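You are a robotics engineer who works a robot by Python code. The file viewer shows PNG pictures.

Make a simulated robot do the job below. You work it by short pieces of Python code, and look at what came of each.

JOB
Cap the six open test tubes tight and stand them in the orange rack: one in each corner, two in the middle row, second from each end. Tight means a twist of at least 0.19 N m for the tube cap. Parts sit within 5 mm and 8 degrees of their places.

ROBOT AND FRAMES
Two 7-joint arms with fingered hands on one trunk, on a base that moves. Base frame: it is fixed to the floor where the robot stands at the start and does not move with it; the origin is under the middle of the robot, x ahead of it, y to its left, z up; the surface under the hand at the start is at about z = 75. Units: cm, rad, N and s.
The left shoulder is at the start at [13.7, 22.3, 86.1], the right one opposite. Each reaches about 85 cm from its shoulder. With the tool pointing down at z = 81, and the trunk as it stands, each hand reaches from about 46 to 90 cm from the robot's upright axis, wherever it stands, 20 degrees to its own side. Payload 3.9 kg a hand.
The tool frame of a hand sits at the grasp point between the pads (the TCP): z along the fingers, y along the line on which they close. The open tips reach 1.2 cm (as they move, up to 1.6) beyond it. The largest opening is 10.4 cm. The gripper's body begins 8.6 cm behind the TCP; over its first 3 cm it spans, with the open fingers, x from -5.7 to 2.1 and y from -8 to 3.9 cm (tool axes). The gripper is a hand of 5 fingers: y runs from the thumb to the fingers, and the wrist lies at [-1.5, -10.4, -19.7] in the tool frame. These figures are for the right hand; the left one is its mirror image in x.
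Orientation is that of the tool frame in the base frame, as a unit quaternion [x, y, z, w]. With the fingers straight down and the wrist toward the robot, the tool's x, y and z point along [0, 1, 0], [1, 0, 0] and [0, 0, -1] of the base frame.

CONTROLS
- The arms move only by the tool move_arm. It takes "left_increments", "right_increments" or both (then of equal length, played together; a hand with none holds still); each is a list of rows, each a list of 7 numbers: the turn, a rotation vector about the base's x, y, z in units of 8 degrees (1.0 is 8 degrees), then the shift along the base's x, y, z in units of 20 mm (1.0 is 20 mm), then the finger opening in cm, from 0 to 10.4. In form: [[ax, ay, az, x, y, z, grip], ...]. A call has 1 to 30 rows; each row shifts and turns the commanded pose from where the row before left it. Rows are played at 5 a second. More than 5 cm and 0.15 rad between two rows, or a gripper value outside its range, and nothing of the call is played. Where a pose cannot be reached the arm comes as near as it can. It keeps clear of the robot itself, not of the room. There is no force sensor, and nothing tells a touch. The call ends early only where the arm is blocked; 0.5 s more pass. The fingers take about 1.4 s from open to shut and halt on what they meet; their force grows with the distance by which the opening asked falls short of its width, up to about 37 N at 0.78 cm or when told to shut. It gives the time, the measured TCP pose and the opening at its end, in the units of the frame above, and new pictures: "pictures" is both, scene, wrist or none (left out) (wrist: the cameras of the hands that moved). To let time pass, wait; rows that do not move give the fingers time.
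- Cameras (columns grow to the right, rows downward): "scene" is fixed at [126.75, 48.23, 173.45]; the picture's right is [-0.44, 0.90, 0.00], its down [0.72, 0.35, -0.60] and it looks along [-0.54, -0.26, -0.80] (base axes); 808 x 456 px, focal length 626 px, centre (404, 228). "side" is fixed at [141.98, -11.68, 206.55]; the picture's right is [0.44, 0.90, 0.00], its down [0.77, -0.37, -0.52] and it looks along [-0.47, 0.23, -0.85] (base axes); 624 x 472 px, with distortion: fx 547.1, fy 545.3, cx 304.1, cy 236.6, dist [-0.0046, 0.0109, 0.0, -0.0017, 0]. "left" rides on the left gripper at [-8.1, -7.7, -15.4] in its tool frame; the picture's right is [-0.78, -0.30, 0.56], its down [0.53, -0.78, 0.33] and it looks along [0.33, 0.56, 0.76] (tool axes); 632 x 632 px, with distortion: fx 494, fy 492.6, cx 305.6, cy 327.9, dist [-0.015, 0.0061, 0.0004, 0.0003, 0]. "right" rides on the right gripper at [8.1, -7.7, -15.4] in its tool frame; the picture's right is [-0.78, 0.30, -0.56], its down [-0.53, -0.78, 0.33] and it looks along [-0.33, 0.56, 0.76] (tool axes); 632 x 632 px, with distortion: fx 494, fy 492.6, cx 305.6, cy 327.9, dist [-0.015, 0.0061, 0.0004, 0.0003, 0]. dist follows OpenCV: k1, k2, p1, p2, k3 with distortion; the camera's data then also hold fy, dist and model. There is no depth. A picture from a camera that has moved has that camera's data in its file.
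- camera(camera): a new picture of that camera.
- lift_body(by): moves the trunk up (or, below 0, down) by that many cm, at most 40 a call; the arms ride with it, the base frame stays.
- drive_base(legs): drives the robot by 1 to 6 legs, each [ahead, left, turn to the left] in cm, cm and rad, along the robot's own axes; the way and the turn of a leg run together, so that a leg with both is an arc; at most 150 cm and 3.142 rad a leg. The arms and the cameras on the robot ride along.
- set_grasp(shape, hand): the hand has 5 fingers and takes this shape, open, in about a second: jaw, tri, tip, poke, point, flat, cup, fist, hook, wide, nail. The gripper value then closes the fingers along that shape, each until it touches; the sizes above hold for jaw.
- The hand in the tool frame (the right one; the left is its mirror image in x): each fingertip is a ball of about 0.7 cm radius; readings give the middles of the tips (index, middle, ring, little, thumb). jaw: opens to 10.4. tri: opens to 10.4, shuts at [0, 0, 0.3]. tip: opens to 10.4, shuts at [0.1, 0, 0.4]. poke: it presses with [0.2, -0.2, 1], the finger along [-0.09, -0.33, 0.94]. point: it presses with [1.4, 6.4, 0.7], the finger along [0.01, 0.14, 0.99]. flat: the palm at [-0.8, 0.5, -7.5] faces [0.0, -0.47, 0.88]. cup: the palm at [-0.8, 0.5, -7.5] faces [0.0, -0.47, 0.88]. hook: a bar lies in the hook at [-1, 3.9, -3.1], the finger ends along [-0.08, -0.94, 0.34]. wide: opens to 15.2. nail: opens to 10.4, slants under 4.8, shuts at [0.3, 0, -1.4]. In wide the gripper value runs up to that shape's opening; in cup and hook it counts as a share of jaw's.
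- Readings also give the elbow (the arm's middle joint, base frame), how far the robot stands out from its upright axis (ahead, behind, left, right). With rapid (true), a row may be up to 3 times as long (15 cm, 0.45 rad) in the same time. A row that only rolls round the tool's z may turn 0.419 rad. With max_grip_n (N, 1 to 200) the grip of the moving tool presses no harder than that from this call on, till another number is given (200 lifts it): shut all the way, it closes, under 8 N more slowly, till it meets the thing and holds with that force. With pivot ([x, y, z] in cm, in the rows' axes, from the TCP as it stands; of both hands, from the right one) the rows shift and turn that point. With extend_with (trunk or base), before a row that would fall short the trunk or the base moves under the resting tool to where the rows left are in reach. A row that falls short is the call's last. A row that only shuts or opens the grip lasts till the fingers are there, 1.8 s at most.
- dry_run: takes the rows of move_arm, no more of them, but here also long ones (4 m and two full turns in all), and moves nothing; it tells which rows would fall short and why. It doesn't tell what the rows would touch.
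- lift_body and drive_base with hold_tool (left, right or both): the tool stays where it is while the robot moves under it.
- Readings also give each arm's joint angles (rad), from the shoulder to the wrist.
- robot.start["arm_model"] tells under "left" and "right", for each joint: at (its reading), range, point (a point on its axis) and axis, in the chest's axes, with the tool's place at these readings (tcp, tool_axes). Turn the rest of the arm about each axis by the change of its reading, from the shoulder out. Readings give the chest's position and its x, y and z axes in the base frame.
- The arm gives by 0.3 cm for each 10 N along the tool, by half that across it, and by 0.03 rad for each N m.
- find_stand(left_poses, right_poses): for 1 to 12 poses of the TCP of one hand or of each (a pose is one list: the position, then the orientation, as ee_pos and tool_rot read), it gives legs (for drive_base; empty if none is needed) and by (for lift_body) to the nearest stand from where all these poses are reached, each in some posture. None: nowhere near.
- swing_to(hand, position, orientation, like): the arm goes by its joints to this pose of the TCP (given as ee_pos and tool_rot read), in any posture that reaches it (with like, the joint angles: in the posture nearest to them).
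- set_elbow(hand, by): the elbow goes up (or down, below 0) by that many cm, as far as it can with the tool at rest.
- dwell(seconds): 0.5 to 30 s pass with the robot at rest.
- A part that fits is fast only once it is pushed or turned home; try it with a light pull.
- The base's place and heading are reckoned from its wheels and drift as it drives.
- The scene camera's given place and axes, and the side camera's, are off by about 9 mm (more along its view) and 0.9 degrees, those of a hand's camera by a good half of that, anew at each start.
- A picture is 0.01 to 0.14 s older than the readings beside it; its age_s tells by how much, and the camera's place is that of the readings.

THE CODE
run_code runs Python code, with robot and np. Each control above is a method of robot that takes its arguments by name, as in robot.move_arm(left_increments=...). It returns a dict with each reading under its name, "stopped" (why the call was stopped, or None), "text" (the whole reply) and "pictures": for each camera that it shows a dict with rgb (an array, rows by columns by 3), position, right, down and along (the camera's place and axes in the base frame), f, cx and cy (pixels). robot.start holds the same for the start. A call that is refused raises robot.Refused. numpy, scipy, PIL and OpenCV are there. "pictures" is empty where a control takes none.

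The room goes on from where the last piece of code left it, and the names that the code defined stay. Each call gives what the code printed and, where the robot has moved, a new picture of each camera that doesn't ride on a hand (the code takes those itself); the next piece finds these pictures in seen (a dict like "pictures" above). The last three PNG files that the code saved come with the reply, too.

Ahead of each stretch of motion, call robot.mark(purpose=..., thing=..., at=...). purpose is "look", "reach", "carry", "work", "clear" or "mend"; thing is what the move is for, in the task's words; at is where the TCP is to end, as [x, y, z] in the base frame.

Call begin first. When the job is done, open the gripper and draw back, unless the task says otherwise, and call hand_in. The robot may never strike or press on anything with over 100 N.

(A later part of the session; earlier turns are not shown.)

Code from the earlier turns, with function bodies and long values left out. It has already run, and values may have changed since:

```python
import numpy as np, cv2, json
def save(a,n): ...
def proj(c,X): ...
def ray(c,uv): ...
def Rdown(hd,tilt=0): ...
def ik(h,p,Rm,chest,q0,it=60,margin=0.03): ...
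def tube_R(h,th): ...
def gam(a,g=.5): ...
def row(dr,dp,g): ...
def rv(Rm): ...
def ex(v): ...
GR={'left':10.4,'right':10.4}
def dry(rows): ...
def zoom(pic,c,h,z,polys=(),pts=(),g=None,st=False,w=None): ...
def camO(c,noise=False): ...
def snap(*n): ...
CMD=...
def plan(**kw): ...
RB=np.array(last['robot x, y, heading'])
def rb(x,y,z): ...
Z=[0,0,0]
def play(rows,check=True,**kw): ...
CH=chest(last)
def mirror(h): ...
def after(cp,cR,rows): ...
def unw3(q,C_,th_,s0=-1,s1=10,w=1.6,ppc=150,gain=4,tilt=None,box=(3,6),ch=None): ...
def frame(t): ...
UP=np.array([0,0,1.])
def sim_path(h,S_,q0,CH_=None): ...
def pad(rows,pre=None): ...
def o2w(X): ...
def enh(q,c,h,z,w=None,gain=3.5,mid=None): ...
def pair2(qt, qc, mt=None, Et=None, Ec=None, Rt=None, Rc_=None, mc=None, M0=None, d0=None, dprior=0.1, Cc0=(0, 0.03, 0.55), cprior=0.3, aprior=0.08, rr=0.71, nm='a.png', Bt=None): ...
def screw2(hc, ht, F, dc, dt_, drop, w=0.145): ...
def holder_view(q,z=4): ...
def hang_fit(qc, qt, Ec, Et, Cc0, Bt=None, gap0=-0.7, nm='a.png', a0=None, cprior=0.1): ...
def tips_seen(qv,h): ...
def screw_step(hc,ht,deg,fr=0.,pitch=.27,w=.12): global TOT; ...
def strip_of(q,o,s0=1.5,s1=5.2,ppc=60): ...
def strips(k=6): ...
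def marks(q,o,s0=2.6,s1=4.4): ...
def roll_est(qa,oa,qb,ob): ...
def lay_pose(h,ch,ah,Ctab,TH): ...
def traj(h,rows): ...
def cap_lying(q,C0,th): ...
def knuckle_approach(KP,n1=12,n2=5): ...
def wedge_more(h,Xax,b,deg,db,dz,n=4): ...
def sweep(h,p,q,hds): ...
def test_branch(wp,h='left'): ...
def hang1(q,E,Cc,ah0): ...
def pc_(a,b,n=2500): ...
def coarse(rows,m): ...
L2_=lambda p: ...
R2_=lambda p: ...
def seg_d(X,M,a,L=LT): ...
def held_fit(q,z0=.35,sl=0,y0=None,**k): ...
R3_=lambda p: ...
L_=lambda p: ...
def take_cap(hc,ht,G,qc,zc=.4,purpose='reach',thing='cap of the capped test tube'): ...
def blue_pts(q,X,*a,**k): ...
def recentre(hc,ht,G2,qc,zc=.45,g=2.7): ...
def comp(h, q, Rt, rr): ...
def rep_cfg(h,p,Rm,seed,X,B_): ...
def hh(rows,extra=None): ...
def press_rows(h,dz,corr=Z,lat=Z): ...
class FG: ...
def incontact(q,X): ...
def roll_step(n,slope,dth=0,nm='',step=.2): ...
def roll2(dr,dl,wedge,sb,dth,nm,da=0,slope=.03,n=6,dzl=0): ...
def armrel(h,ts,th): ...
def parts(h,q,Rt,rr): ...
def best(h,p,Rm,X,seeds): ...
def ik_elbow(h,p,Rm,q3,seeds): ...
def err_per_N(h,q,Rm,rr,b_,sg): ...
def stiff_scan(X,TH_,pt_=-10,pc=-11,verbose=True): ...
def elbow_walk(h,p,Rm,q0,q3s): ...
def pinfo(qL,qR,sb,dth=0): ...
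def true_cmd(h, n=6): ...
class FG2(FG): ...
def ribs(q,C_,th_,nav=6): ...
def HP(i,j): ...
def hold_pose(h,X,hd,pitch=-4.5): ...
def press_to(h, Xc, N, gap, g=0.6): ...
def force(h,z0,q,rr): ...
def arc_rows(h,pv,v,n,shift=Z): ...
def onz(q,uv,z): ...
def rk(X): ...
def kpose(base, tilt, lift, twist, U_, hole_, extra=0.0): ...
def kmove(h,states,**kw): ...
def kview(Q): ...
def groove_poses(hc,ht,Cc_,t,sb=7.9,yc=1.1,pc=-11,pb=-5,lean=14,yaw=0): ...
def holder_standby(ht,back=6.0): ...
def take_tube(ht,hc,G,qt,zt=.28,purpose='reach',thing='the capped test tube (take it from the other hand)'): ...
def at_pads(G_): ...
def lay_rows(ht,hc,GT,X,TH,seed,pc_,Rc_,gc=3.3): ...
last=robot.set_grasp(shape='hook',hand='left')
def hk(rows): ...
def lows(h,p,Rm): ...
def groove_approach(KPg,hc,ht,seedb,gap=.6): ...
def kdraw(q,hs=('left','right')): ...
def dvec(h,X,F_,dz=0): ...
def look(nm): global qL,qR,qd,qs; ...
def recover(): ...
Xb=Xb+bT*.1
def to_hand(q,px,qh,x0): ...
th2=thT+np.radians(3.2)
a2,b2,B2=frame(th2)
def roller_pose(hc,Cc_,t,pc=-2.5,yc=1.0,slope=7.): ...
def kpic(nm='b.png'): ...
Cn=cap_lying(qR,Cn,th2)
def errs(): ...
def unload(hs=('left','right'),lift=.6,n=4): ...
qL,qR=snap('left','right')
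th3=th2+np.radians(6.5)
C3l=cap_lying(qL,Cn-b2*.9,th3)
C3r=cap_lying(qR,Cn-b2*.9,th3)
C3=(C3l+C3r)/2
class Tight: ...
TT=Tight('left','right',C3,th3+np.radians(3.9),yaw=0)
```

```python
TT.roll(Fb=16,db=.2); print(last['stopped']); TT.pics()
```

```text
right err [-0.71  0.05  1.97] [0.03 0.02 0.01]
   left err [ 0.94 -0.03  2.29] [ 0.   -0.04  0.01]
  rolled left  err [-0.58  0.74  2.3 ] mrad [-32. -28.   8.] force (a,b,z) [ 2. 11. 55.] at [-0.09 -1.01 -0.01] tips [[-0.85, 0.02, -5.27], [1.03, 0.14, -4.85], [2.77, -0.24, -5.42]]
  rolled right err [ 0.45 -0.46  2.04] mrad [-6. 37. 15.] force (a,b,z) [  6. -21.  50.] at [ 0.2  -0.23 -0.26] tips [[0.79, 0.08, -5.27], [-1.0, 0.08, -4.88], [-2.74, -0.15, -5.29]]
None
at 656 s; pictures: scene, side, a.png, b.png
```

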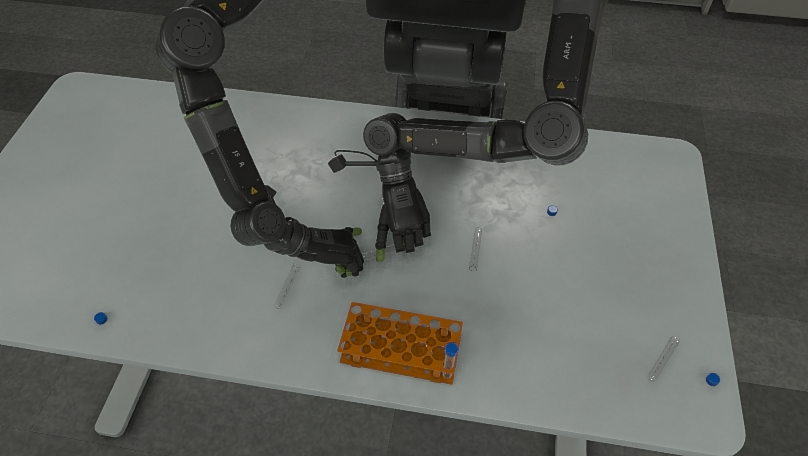

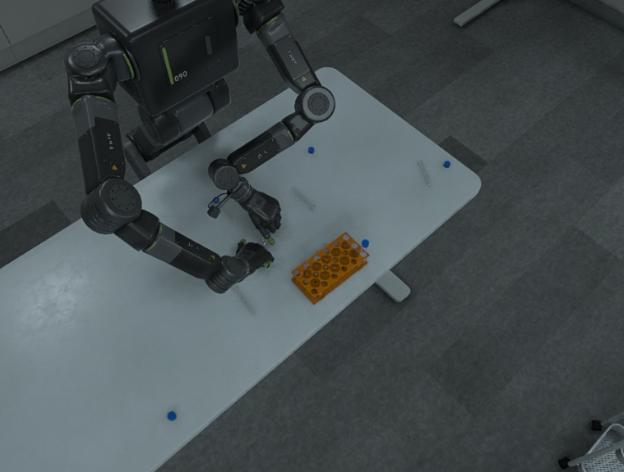

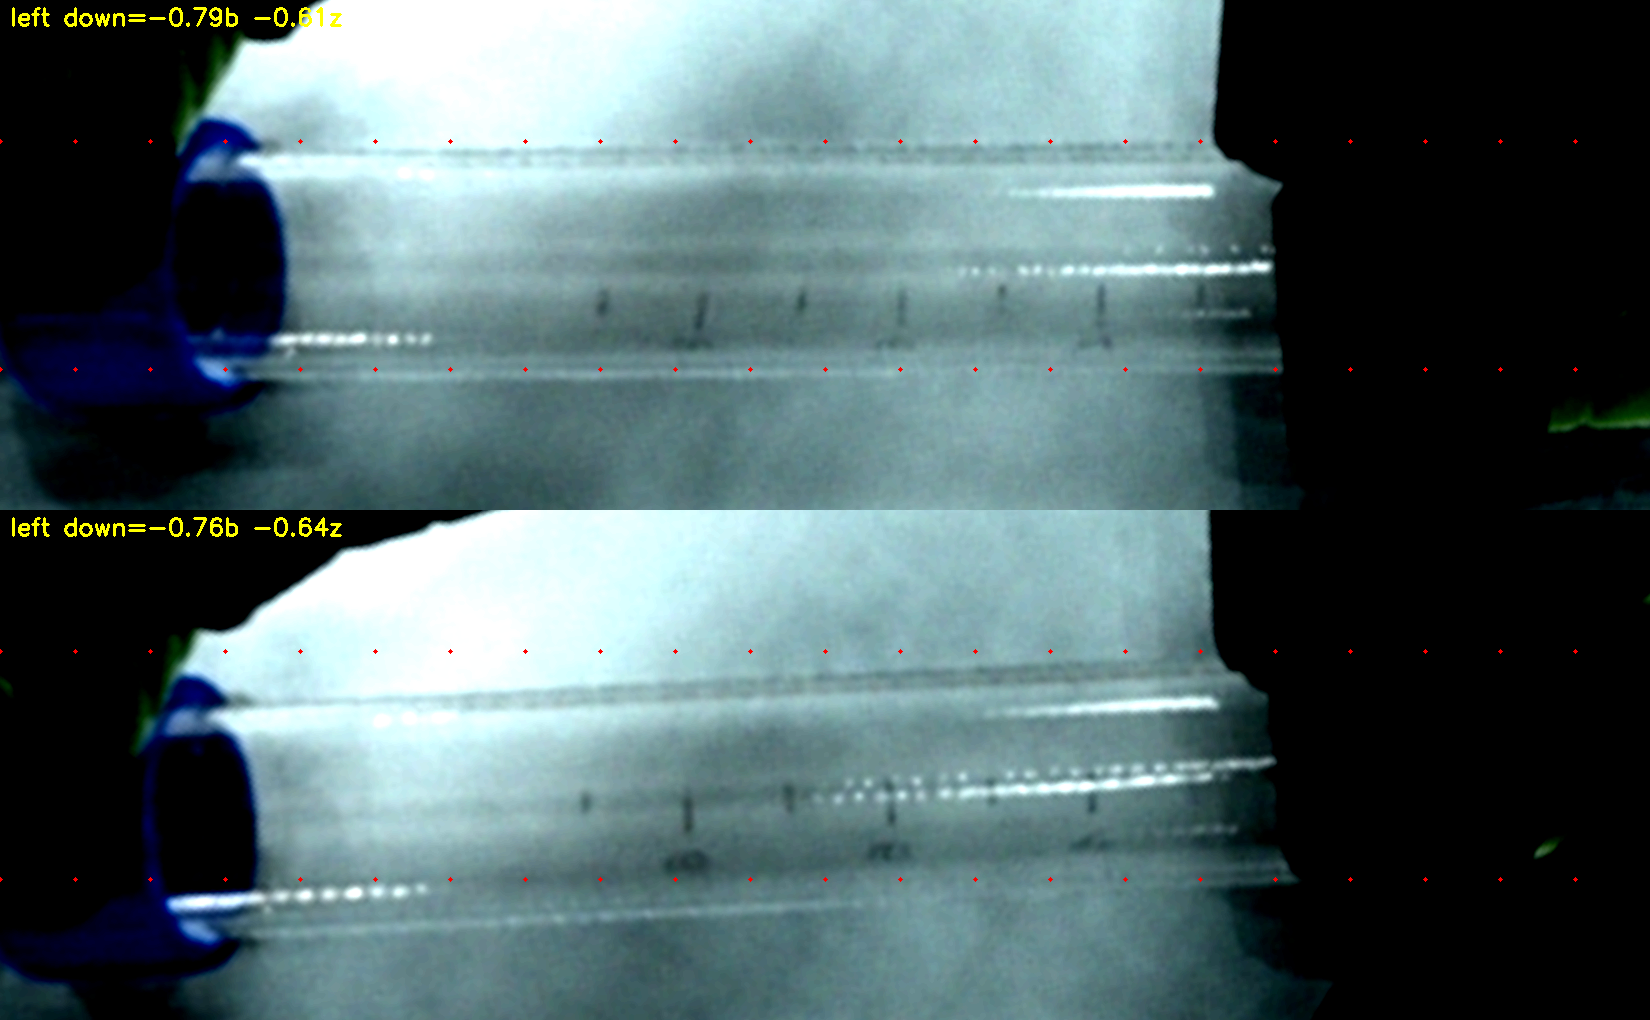

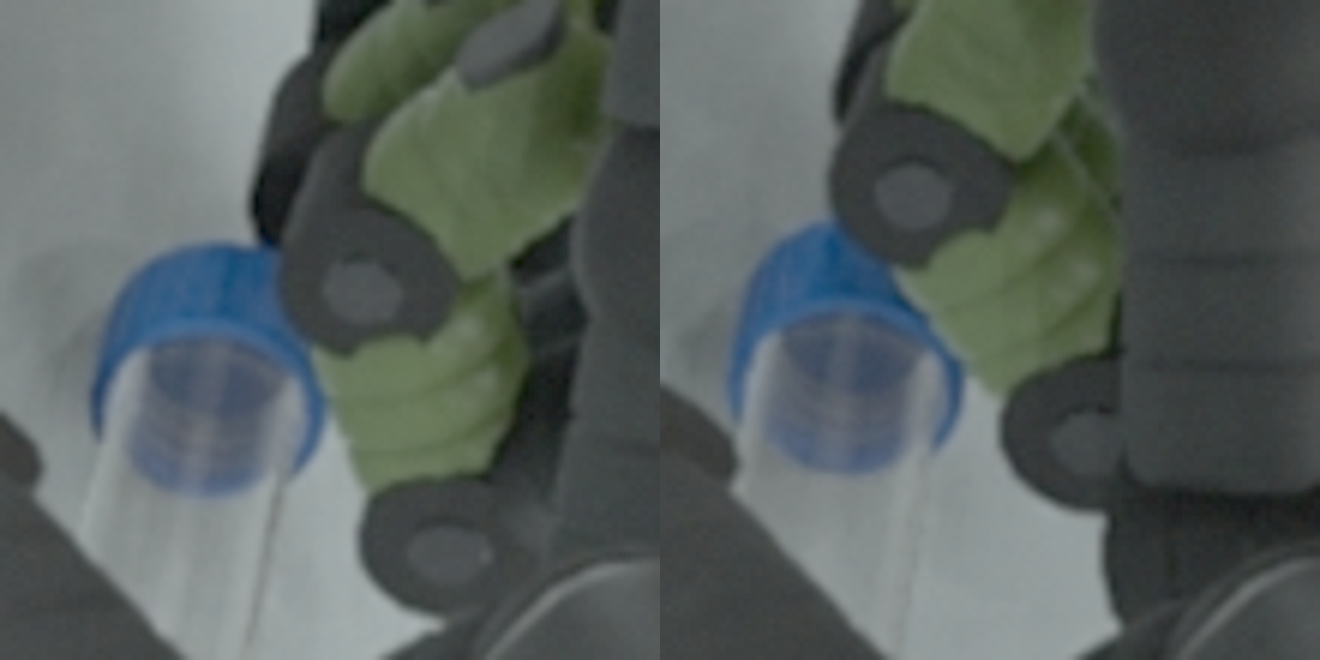

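```python
def flat_slope(o,s,dip,pip,z=6):
    q=o[s.ht]; o0=np.round(proj(camO(q),s.X[s.hc])[0])-55; p_,R_=o[s.hc]['tool']; P_=[]
    for u in(dip,pip):
        t,d=ray(camO(q),o0+np.array(u)/z); t=R_.T@(t-p_); d=R_.T@d; P_.append(t+d*(1.45*mirror(s.hc)[0]-t[0])/d[0])
    d=s.B@R_@(P_[1]-P_[0]); print(np.round(P_,2).tolist(),'slope of the flat (PIP lower +) %.1f deg'%np.degrees(np.arctan2(-d[2],abs(d[1]))))
flat_slope(TT.S[0],TT,(362,292),(448,553)); flat_slope(TT.S[1],TT,(252,197),(425,442))
for h in('left','right'):
    p,Rm=CMD[h]; C_=comp(h,last[h+'_joint angles'],Rm,TT.X[h]-TT.q[h]['tool'][0]); print(h); print(np.round(np.vstack([TT.B@C_[:3]@TT.B.T,TT.B@C_[3:]@TT.B.T]),2))
FC=FG2('left',TT.S[0]['left'],[TT.S[0]['scene'],TT.S[0]['side']],TT.X['left'],TT.th); FC.z['cp']=TT.S[0]['cmd']['left'][0]; FC(TT.q['left'],[TT.q['scene'],TT.q['side']],'cap hand')
print(np.round(TT.B@(cap_lying(TT.S[1]['right'],TT.C-TT.b*.4,TT.th)-cap_lying(TT.S[0]['right'],TT.C,TT.th)),2))
```

```text
[[-1.45, 0.54, -3.81], [-1.45, 3.13, -3.2]] slope of the flat (PIP lower +) 11.0 deg
[[-1.45, 0.61, -3.47], [-1.45, 3.2, -3.07]] slope of the flat (PIP lower +) 6.0 deg
left
[[ 0.48  0.14 -0.15]
 [ 0.15  0.49  0.04]
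 [-0.14  0.02  0.42]
 [ 0.01  0.23 -0.97]
 [-0.14  0.09 -0.6 ]
 [ 1.16  0.7  -0.1 ]]
right
[[ 0.52  0.05  0.06]
 [ 0.06  0.36  0.08]
 [ 0.03  0.08  0.42]
 [ 0.08  0.51  0.08]
 [-0.43  0.05  1.16]
 [ 0.26 -1.17 -0.13]]
cap hand give mm [1.6 6.  2.3] mrad [-10.1  -2.8  12.5] | N by pose [ 4.  10.   8.2] 10 both [ 1.8 10.   6.2] twist 0.194 Nm
[ 0.19 -0.41  0.01]
at 656 s; pictures: none, as the robot has not moved
```

```python
FC=FG2('left',TT.q['left'],[TT.q['scene'],TT.q['side']],TT.X['left'],TT.th)
rows=TT.off(); robot.mark(purpose='clear',thing='lift the brake off the tube',at=[float(v) for v in TT.q['right']['tool'][0]+UP*.8])
play({'right':rows['right']},free=False); TT.snap(); TT.errs('brake off'); FC(TT.q['left'],[TT.q['scene'],TT.q['side']],'cap hand'); TT.pics()
def camshift(q0,q1,hand_mask=None):
    # motion of a hand camera from the still scene: rack (known depth) and far floor
    g0,g1=[cv2.cvtColor(gam(q['rgb'],.6),cv2.COLOR_RGB2GRAY) for q in(q0,q1)]; hsv=cv2.cvtColor(q0['rgb'],cv2.COLOR_RGB2HSV)
    P0=cv2.goodFeaturesToTrack(g0,400,.01,7); P1,ok,_=cv2.calcOpticalFlowPyrLK(g0,g1,P0,None,winSize=(19,19),maxLevel=3); Pb,ok2,_=cv2.calcOpticalFlowPyrLK(g1,g0,P1,None,winSize=(19,19),maxLevel=3)
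    k=(ok.ravel()==1)&(np.linalg.norm(Pb-P0,axis=2).ravel()<.3); return P0[k,0]+.5,P1[k,0]+.5
P0,P1=camshift(TT.S[1]['left'],TT.S[2]['left']); im=gam(TT.S[1]['left']['rgb'],.6).copy()
for u,v in zip(P0,P1): cv2.line(im,tuple(np.round(u).astype(int)),tuple(np.round(u+(v-u)*2).astype(int)),(255,0,0),1); cv2.circle(im,tuple(np.round(u).astype(int)),1,(255,255,0),-1)
save(cv2.resize(im,None,fx=1.6,fy=1.6),'c.png')
```

```text
right err [ 0.09 -0.   -0.06] [-0.01 -0.01 -0.  ]
  brake off left  err [-0.69  0.15  2.17] mrad [-35. -32.   2.] force (a,b,z) [ 3. -1. 54.] at [-0.21 -1.61 -0.14] tips [[-0.82, 0.17, -5.26], [1.03, 0.14, -4.85], [2.77, -0.24, -5.42]]
  brake off right err [-0.04  0.11 -0.03] mrad [  4. -15.  -2.] force (a,b,z) [-0.  3. -2.] at [ 0.15 -0.12  0.46] tips [[0.79, 0.08, -5.27], [-1.03, 0.19, -4.92], [-2.74, -0.15, -5.29]]
cap hand give mm [-0.3 -6.6 -0.1] mrad [-6.7 -3.8 -6.6] | N by pose [  4.5 -15.2   2.2] 10 both [  3.3 -11.9   0.7] twist -0.229 Nm
at 658 s; pictures: scene, side, a.png, b.png, c.png
```

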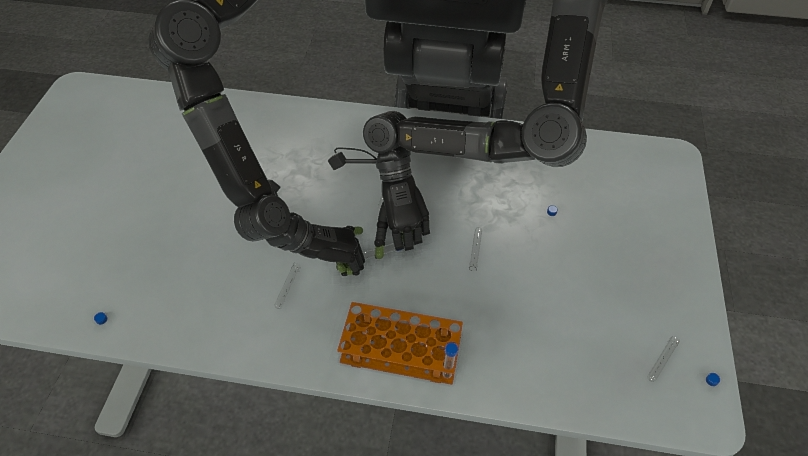

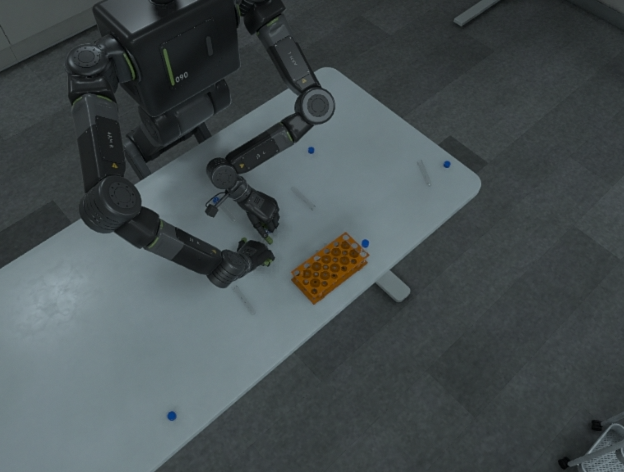

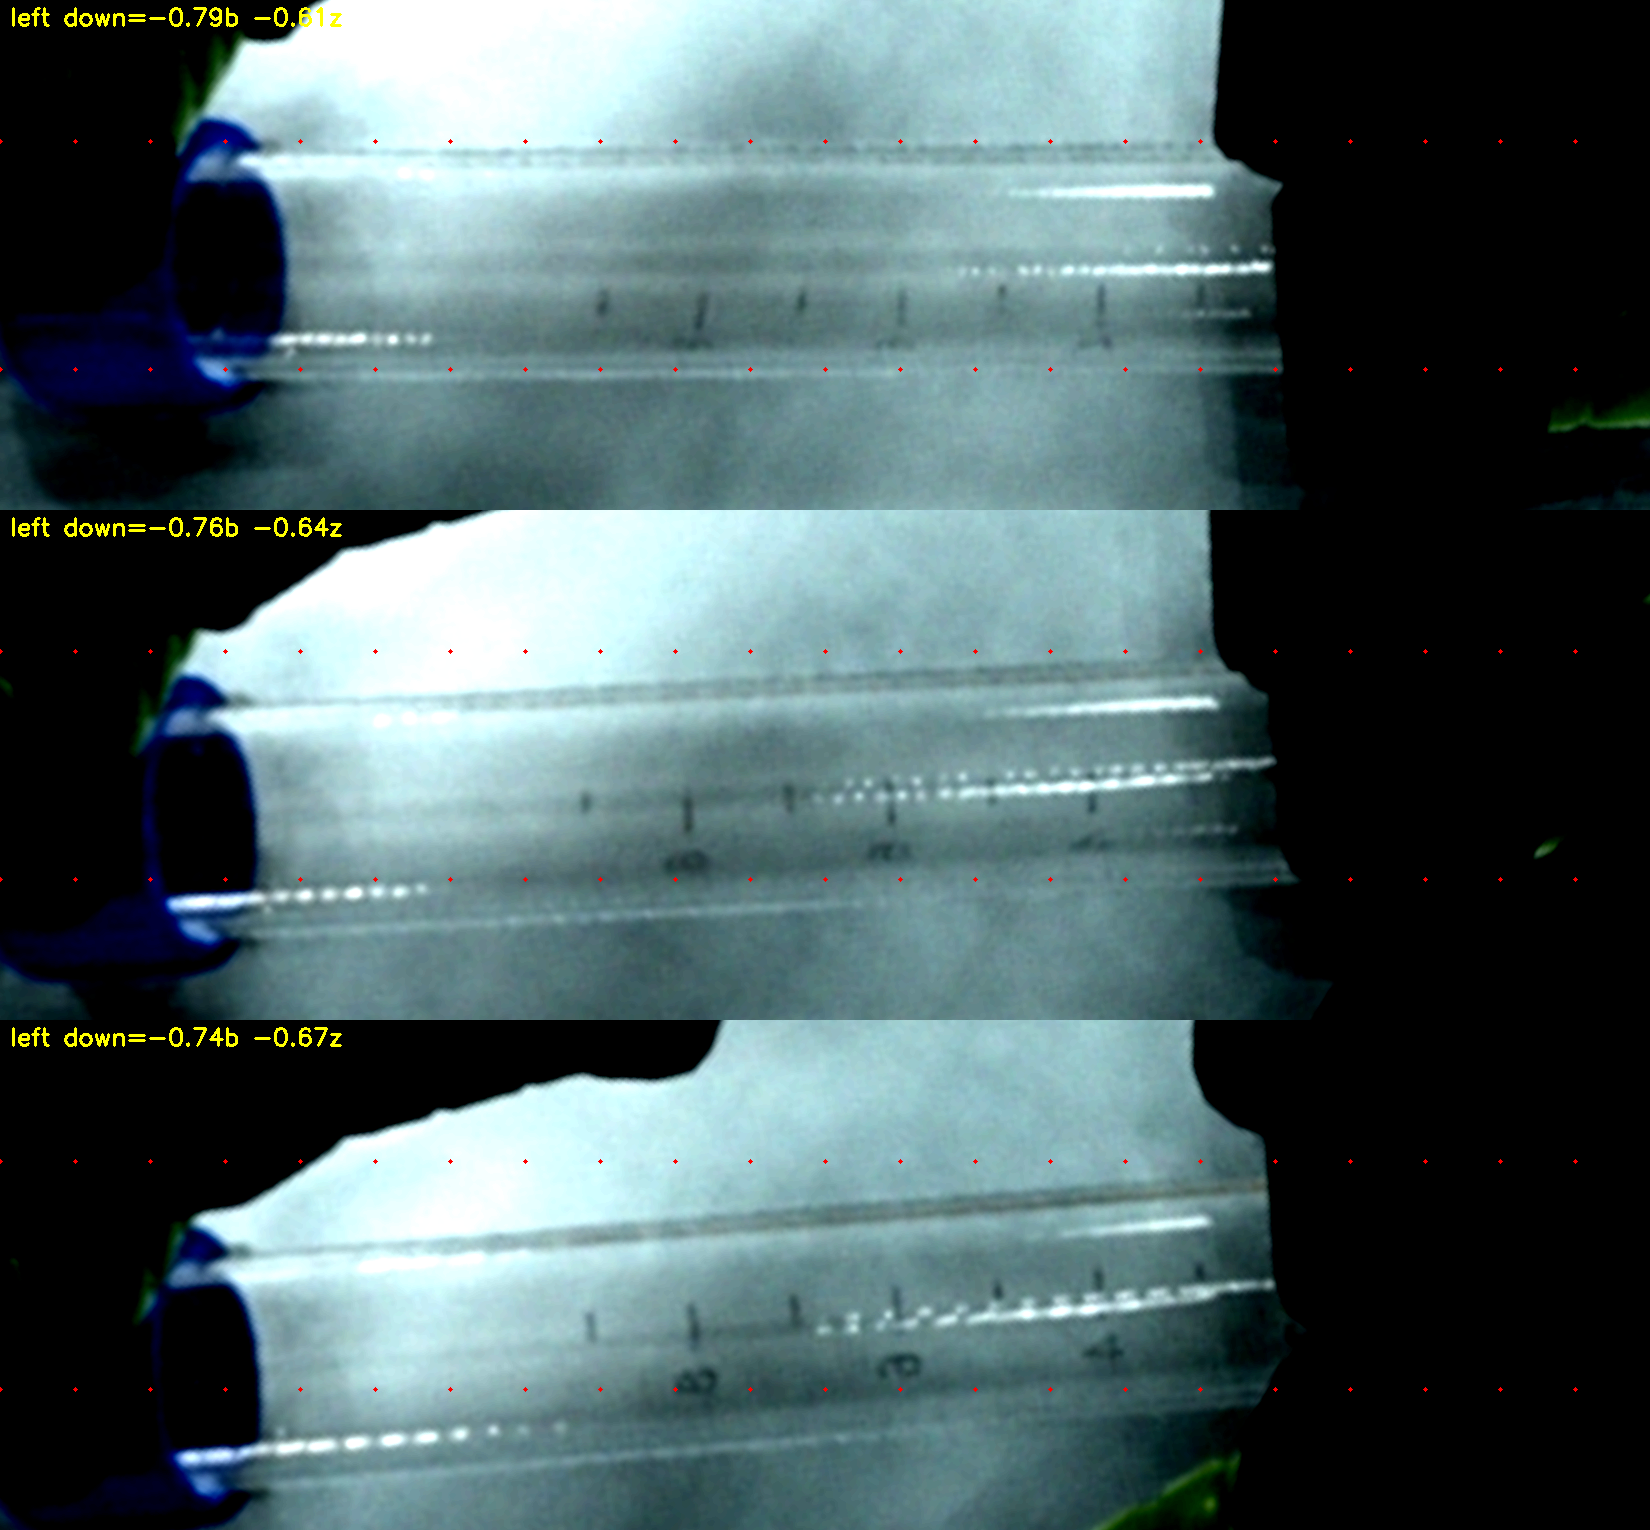

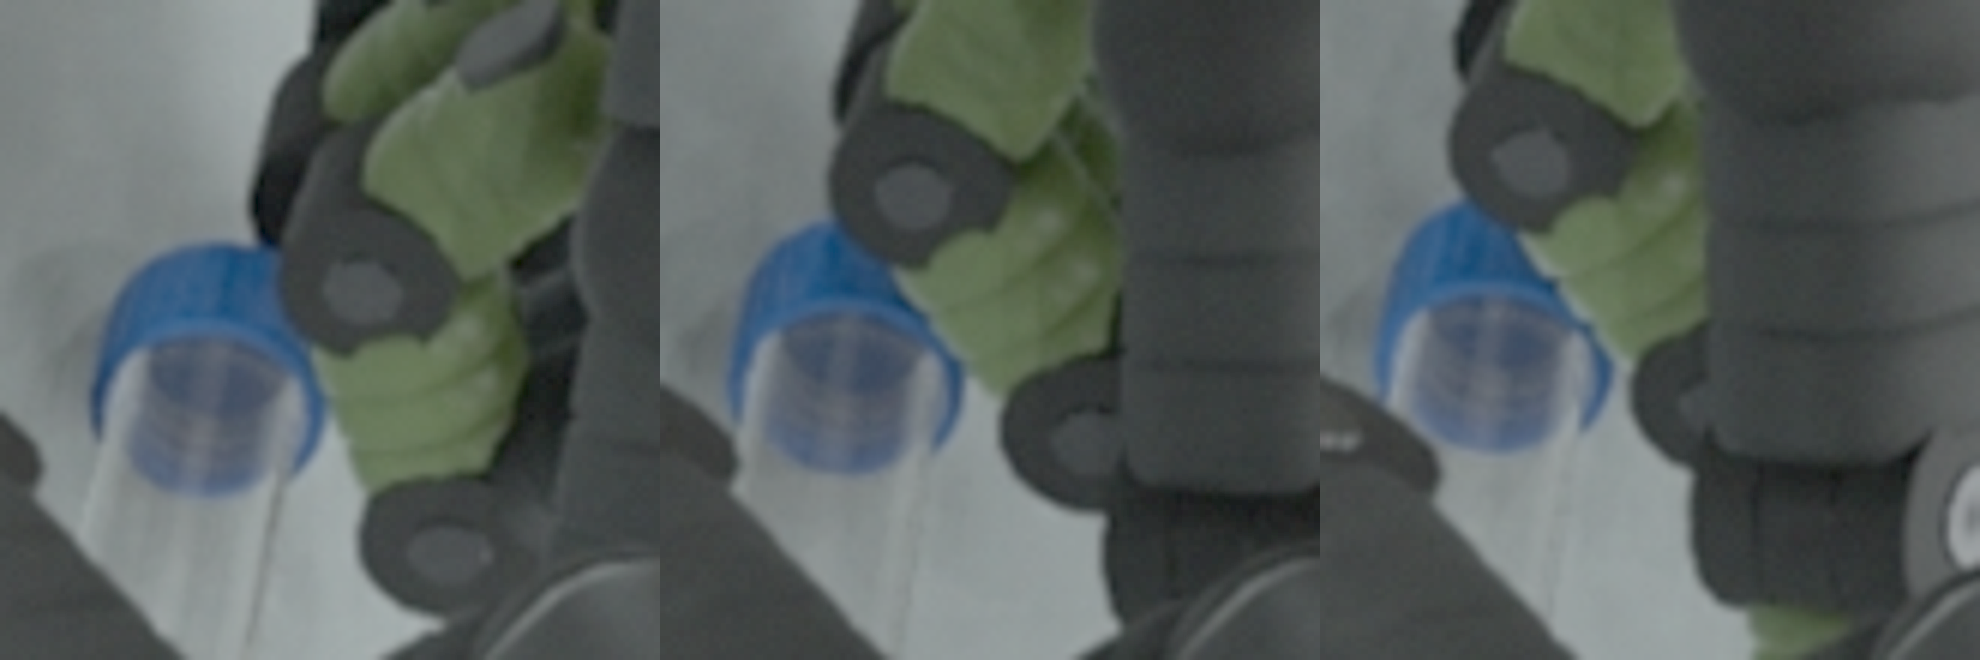

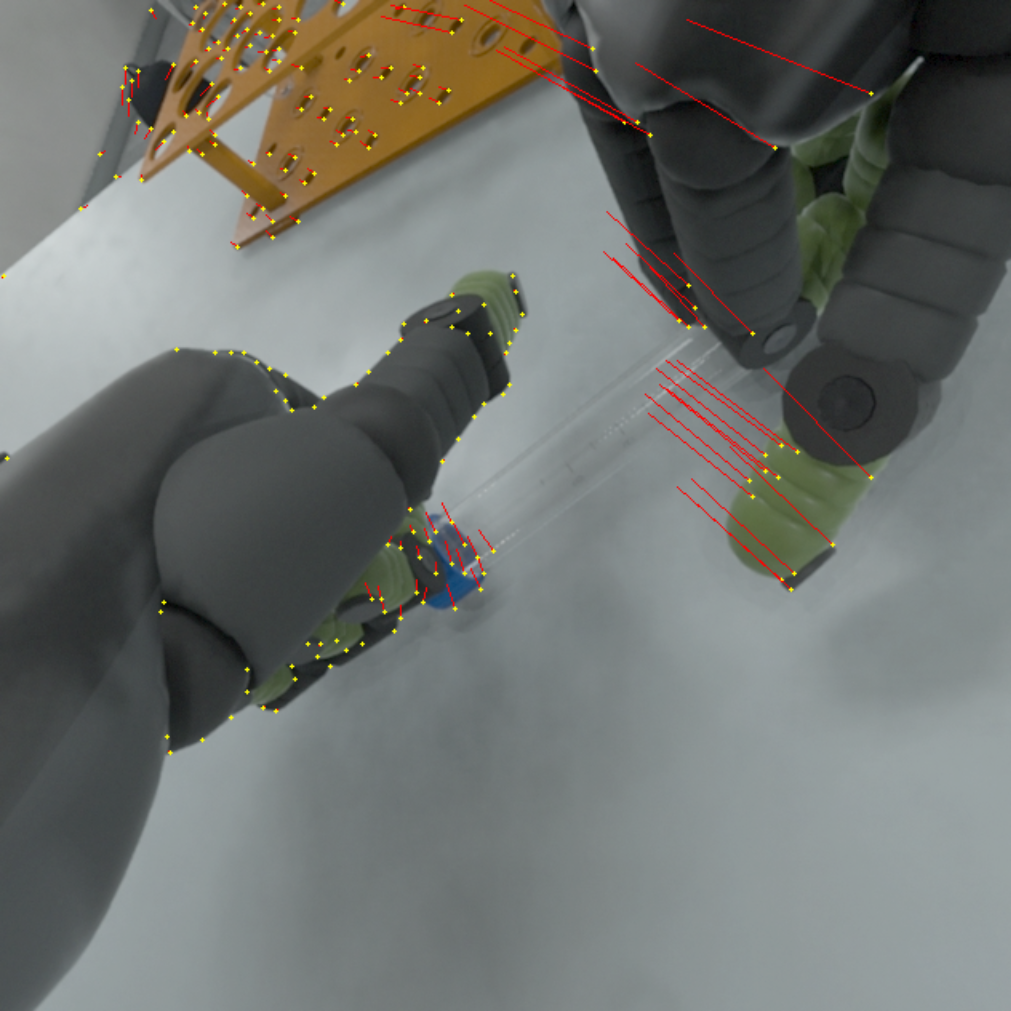

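```python
T0_=TT; TT=Tight('left','right',T0_.C-T0_.b*.85,T0_.th+np.radians(5.3),lean=15,yaw=-3); TT.P['left']=(T0_.P['left'][0]-T0_.b*1.6,T0_.P['left'][1])
h='right'; p,Rm=CMD[h]; pk,Rk=TT.P[h]; v=rv(Rk@Rm.T); d=pk-p; print(np.round(TT.B@d,2),np.degrees(v))
dd=TT.D(h)@np.array([0,0,57.5])-TT.a*.3
rows={h:[row(v/3,d*[1,1,0]/3+UP*d[2]*f,.6) for f in(0,0,.3)]+[row(Z,UP*d[2]*.7,.6)]+[row(Z,dd*f,.6) for f in(.15,.24,.26,.22,.13)]}
robot.mark(purpose='work',thing='tube cap (brake the tube again, a little firmer)',at=[float(x) for x in pk])
play(rows,free=False); TT.snap(); TT.errs('pressed')
def net(s,h):
    p,Rm=s.q[h]['tool']; e=p-CMD[h][0]; w=rv(Rm@CMD[h][1].T); return np.linalg.solve(-s.D(h),e+np.cross(w,s.X[h]-p))
TT.pics()
```

```text
[-0.15  0.18 -0.52] [ 5.27 -6.02  2.3 ]
   right err [0.09 0.49 2.23] [ 0.02  0.02 -0.01]
  pressed left  err [-0.72  0.02  2.24] mrad [-35. -34.  -2.] force (a,b,z) [ 3. -2. 53.] at [-0.22 -0.09 -0.07] tips [[-0.74, 0.06, -5.24], [1.03, 0.14, -4.85], [2.77, -0.24, -5.42]]
  pressed right err [0.29 0.44 2.3 ] mrad [-5. 29. -6.] force (a,b,z) [ 3.  0. 53.] at [-0.07  0.06 -0.23] tips [[0.74, 0.14, -5.19], [-0.93, 0.2, -4.9], [-2.74, -0.15, -5.29]]
at 660 s; pictures: scene, side, a.png, b.png
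```

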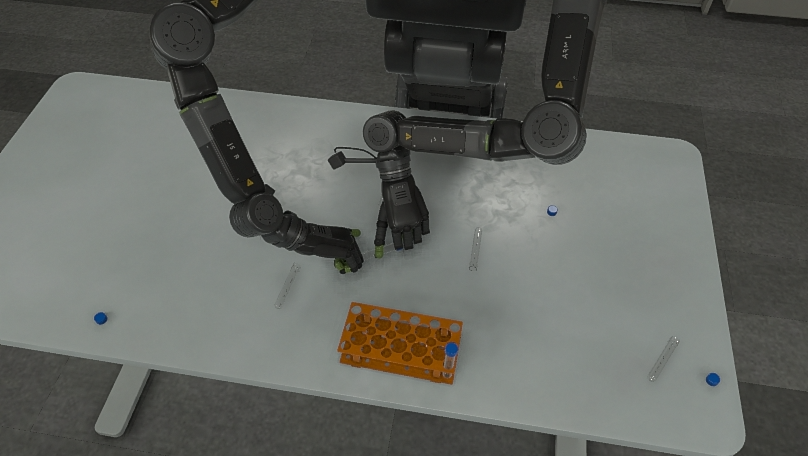

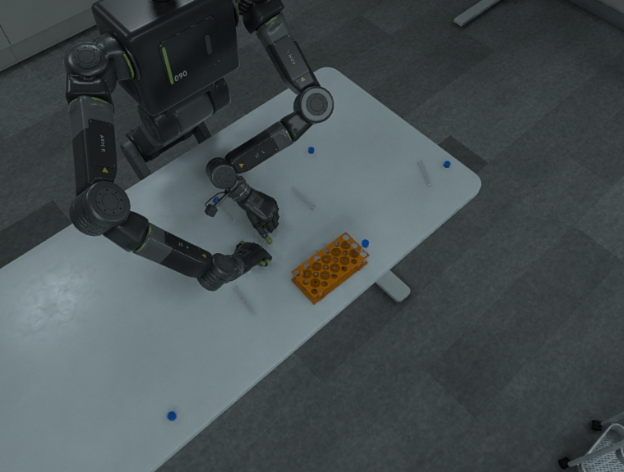

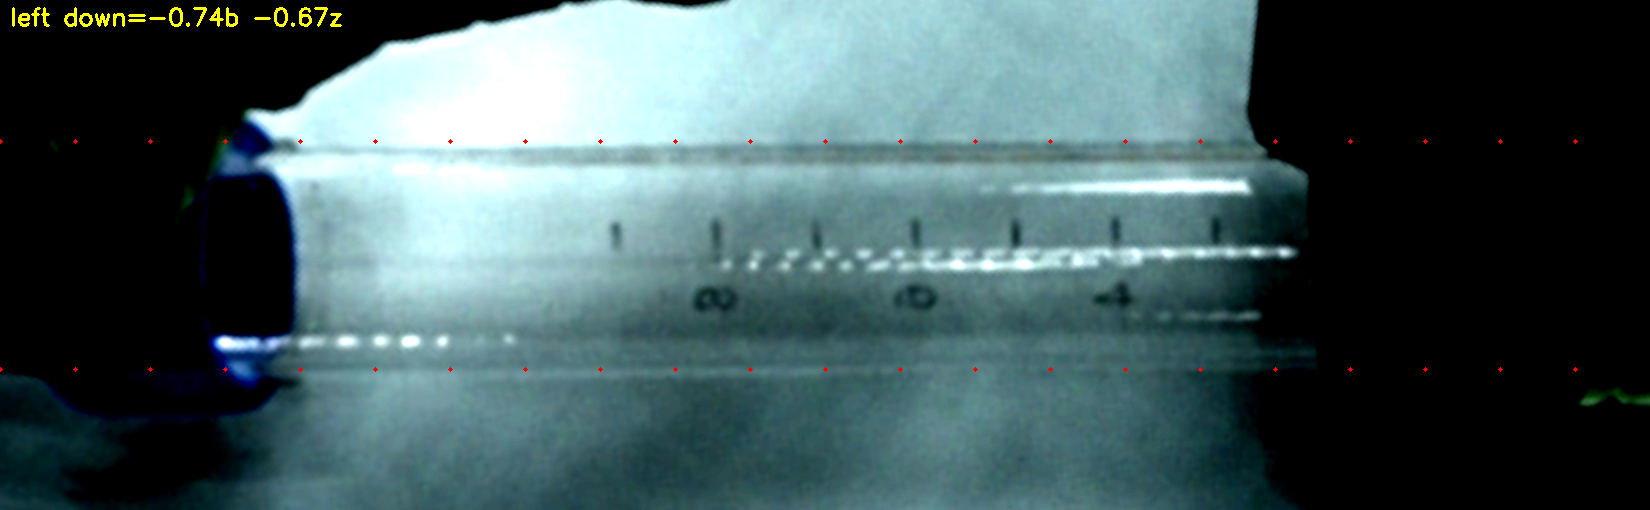

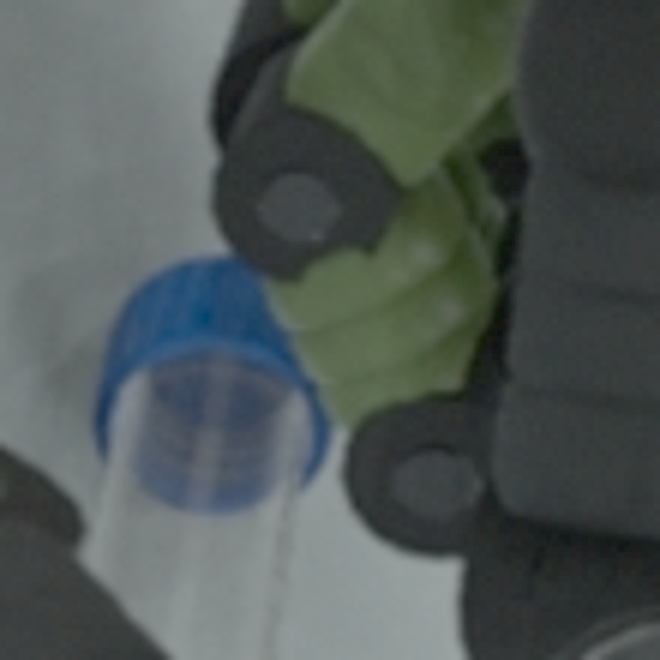

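```python
TT.roll(Fb=20,Fc=15,db=.12,dc=.55,turn=8,uc=.08,ub=.03); print(last['stopped']); TT.pics()
```

```text
right err [-0.15  0.21  2.45] [ 0.14 -0.06  0.  ]
   left err [1.8  0.58 2.25] [ 0.01 -0.06  0.01]
STOPPED stopped in row 4 (right hand): the arm was blocked; the commanded pose is now the measured one
  rolled left  err [0.11 0.01 0.04] mrad [ 2. -0. -1.] force (a,b,z) [ 3. -0.  2.] at [-0.49  0.24  0.06] tips [[-0.7, -0.05, -5.0], [1.03, 0.14, -4.85], [2.77, -0.24, -5.42]]
  rolled right err [-0.06  0.03 -0.07] mrad [-0. -4. -1.] force (a,b,z) [-1.  1. -2.] at [-0.04  0.36 -0.02] tips [[0.81, 0.06, -5.26], [-1.19, 0.0, -4.9], [-2.74, -0.15, -5.29]]
stopped in row 4 (right hand): the arm was blocked; the commanded pose is now the measured one
at 662 s; pictures: scene, side, a.png, b.png
```

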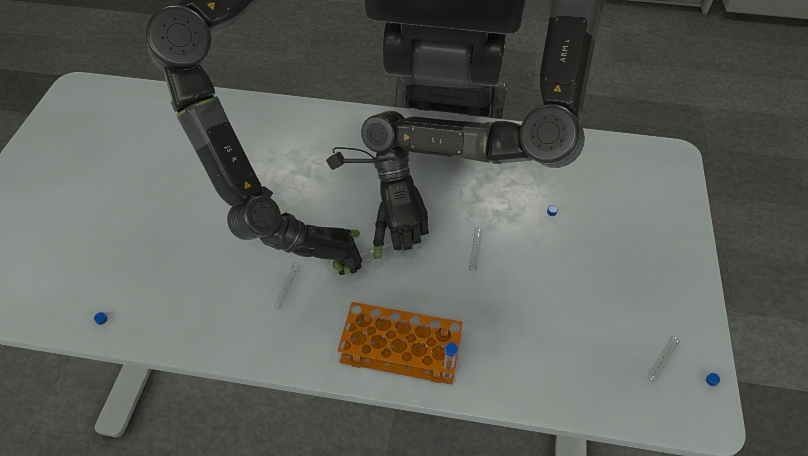

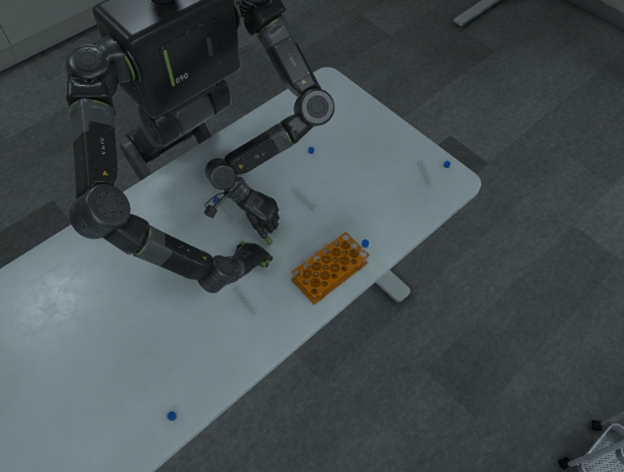

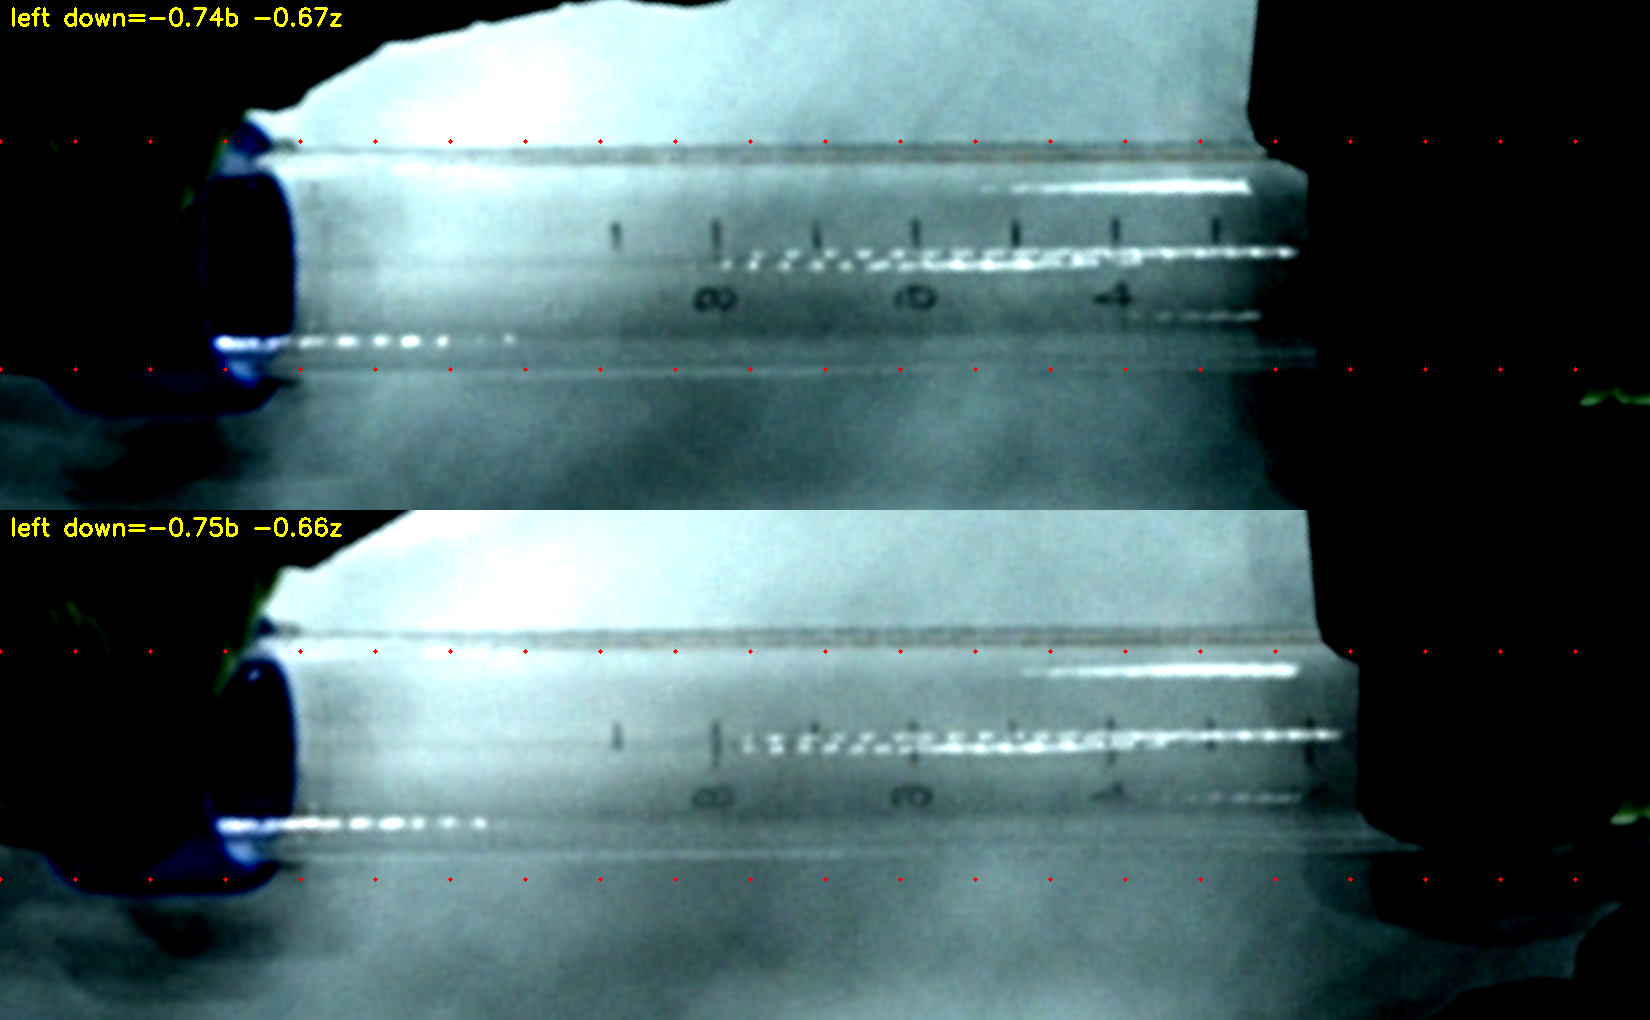

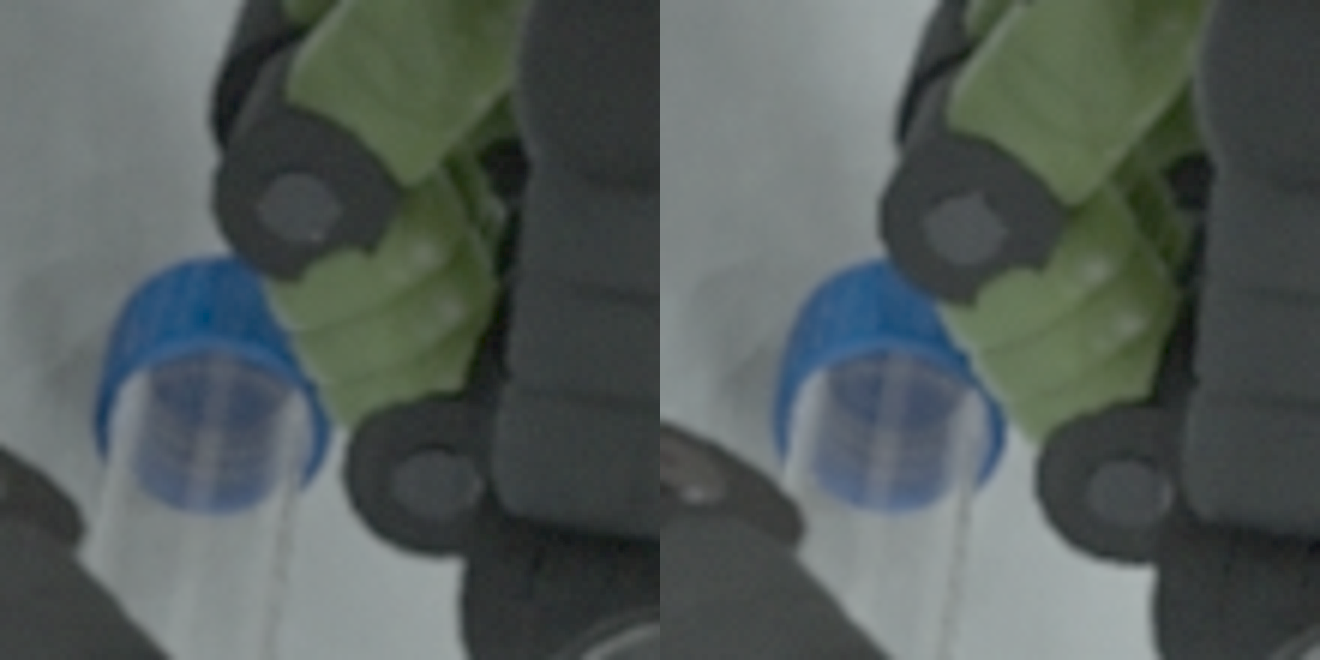

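```python
qL,qR=TT.q['left'],TT.q['right']; recover()
CT=cap_lying(qR,TT.C,TT.th); thT=TT.th; print(CT,np.degrees(thT))
def repick_pose(h,C_,th_,z=76.25):
    Rg=tube_R(h,th_); return np.r_[(C_-frame(th_)[0]*5.0)[:2],z],Rg
def leave_rows(ht,hc,C_,th_,pw,Rw,pre=None):
    pg,Rg=repick_pose(ht,C_,th_); s0={h:after(*CMD[h],pre[h]) if pre else CMD[h] for h in(ht,hc)}; p,Rm=s0[ht]; pc_,Rc_=s0[hc]
    r1,S1=plan(v=3.0,smooth=1.2,start=s0,**{ht:[(p+UP*2.5,Rm,.6),(np.r_[(p[:2]+pg[:2])/2,79.3],ex(rv(Rg@Rm.T)*.5)@Rm,.6),(pg+UP*3.2,Rg,.6)]})
    r2,S2=plan(v=3.4,smooth=1.5,start=s0,**{hc:[(pc_+UP*3,Rc_,.6),(pw,Rw,.6)]})
    rows=pad({h:(pre[h] if pre else [])+r[h] for h,r in((ht,r1),(hc,r2))}); print(len(r1[ht]),len(r2[hc]),dry(rows),hk(rows))
    print(np.round(sim_path(ht,S1[ht],last[ht+'_joint angles'])[-1],2),np.round(sim_path(hc,S2[hc],last[hc+'_joint angles'])[-1],2)); return rows,pg,Rg
rows,pg,Rg=leave_rows('right','left',CT,thT,rb(36,15,92),Rdown(RB[2]-np.radians(20)))
```

```text
left [63.21 16.19 74.  ] [0.08 0.   0.25]
right [73.36  9.4  73.35] [0.2  0.02 0.28]
[64.89 16.78 76.09] 135.3188191780722
14 10 every row is in reach [ 2.3  2.4  3.3  4.9  6.3  7.8  9.4 11.1 12.8 14.1 14.6 14.  13.5 13.2 13. ]
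[ 1.57  0.5  -2.36  2.02  0.27 -0.8   1.76  1.  ] [ 1.51  0.99 -1.87  2.38  0.63 -1.1   1.3   1.  ]
at 662 s; pictures: scene, side
```

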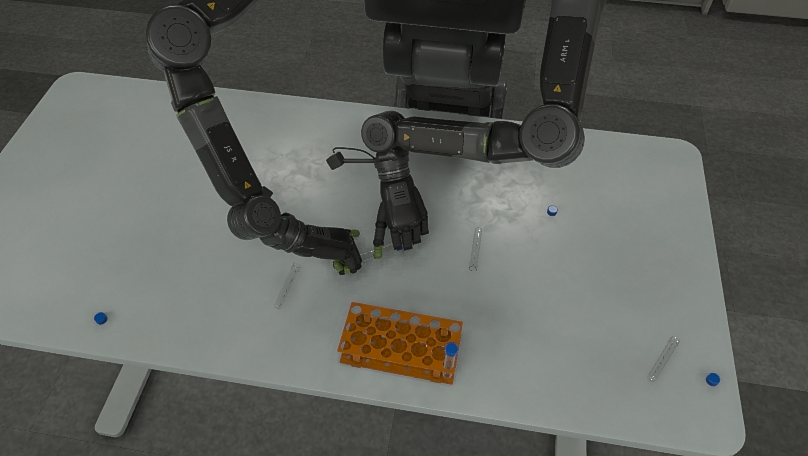

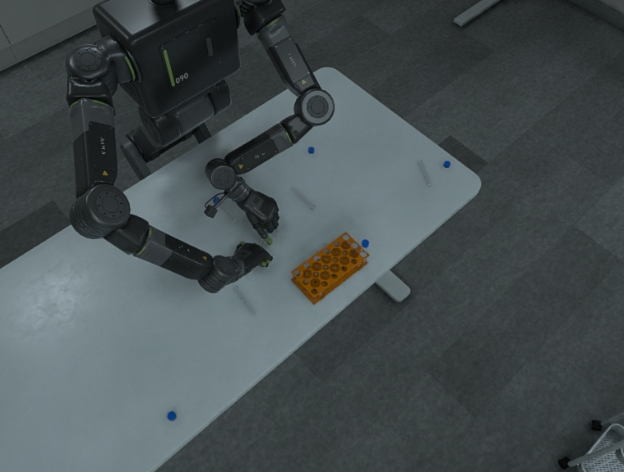

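```python
robot.mark(purpose='reach',thing='second tube (pick it up again, cap tight)',at=[float(v) for v in pg])
play(rows)
last=robot.set_grasp(shape='tri',hand='right'); GR['right']=10.4
last=robot.set_grasp(shape='tri',hand='left'); GR['left']=10.4
qR=snap('right'); CT=cap_lying(qR,CT,thT); print(CT); save(unw3(qR,CT,thT,gain=3),'a.png')
```

```text
right err [0.03 0.02 0.07] [-0.    0.01  0.  ]
   left err [-0.1  -0.12 -0.01] [ 0.    0.01 -0.  ]
[64.95 16.91 76.09]
at 668 s; pictures: scene, side, a.png
```

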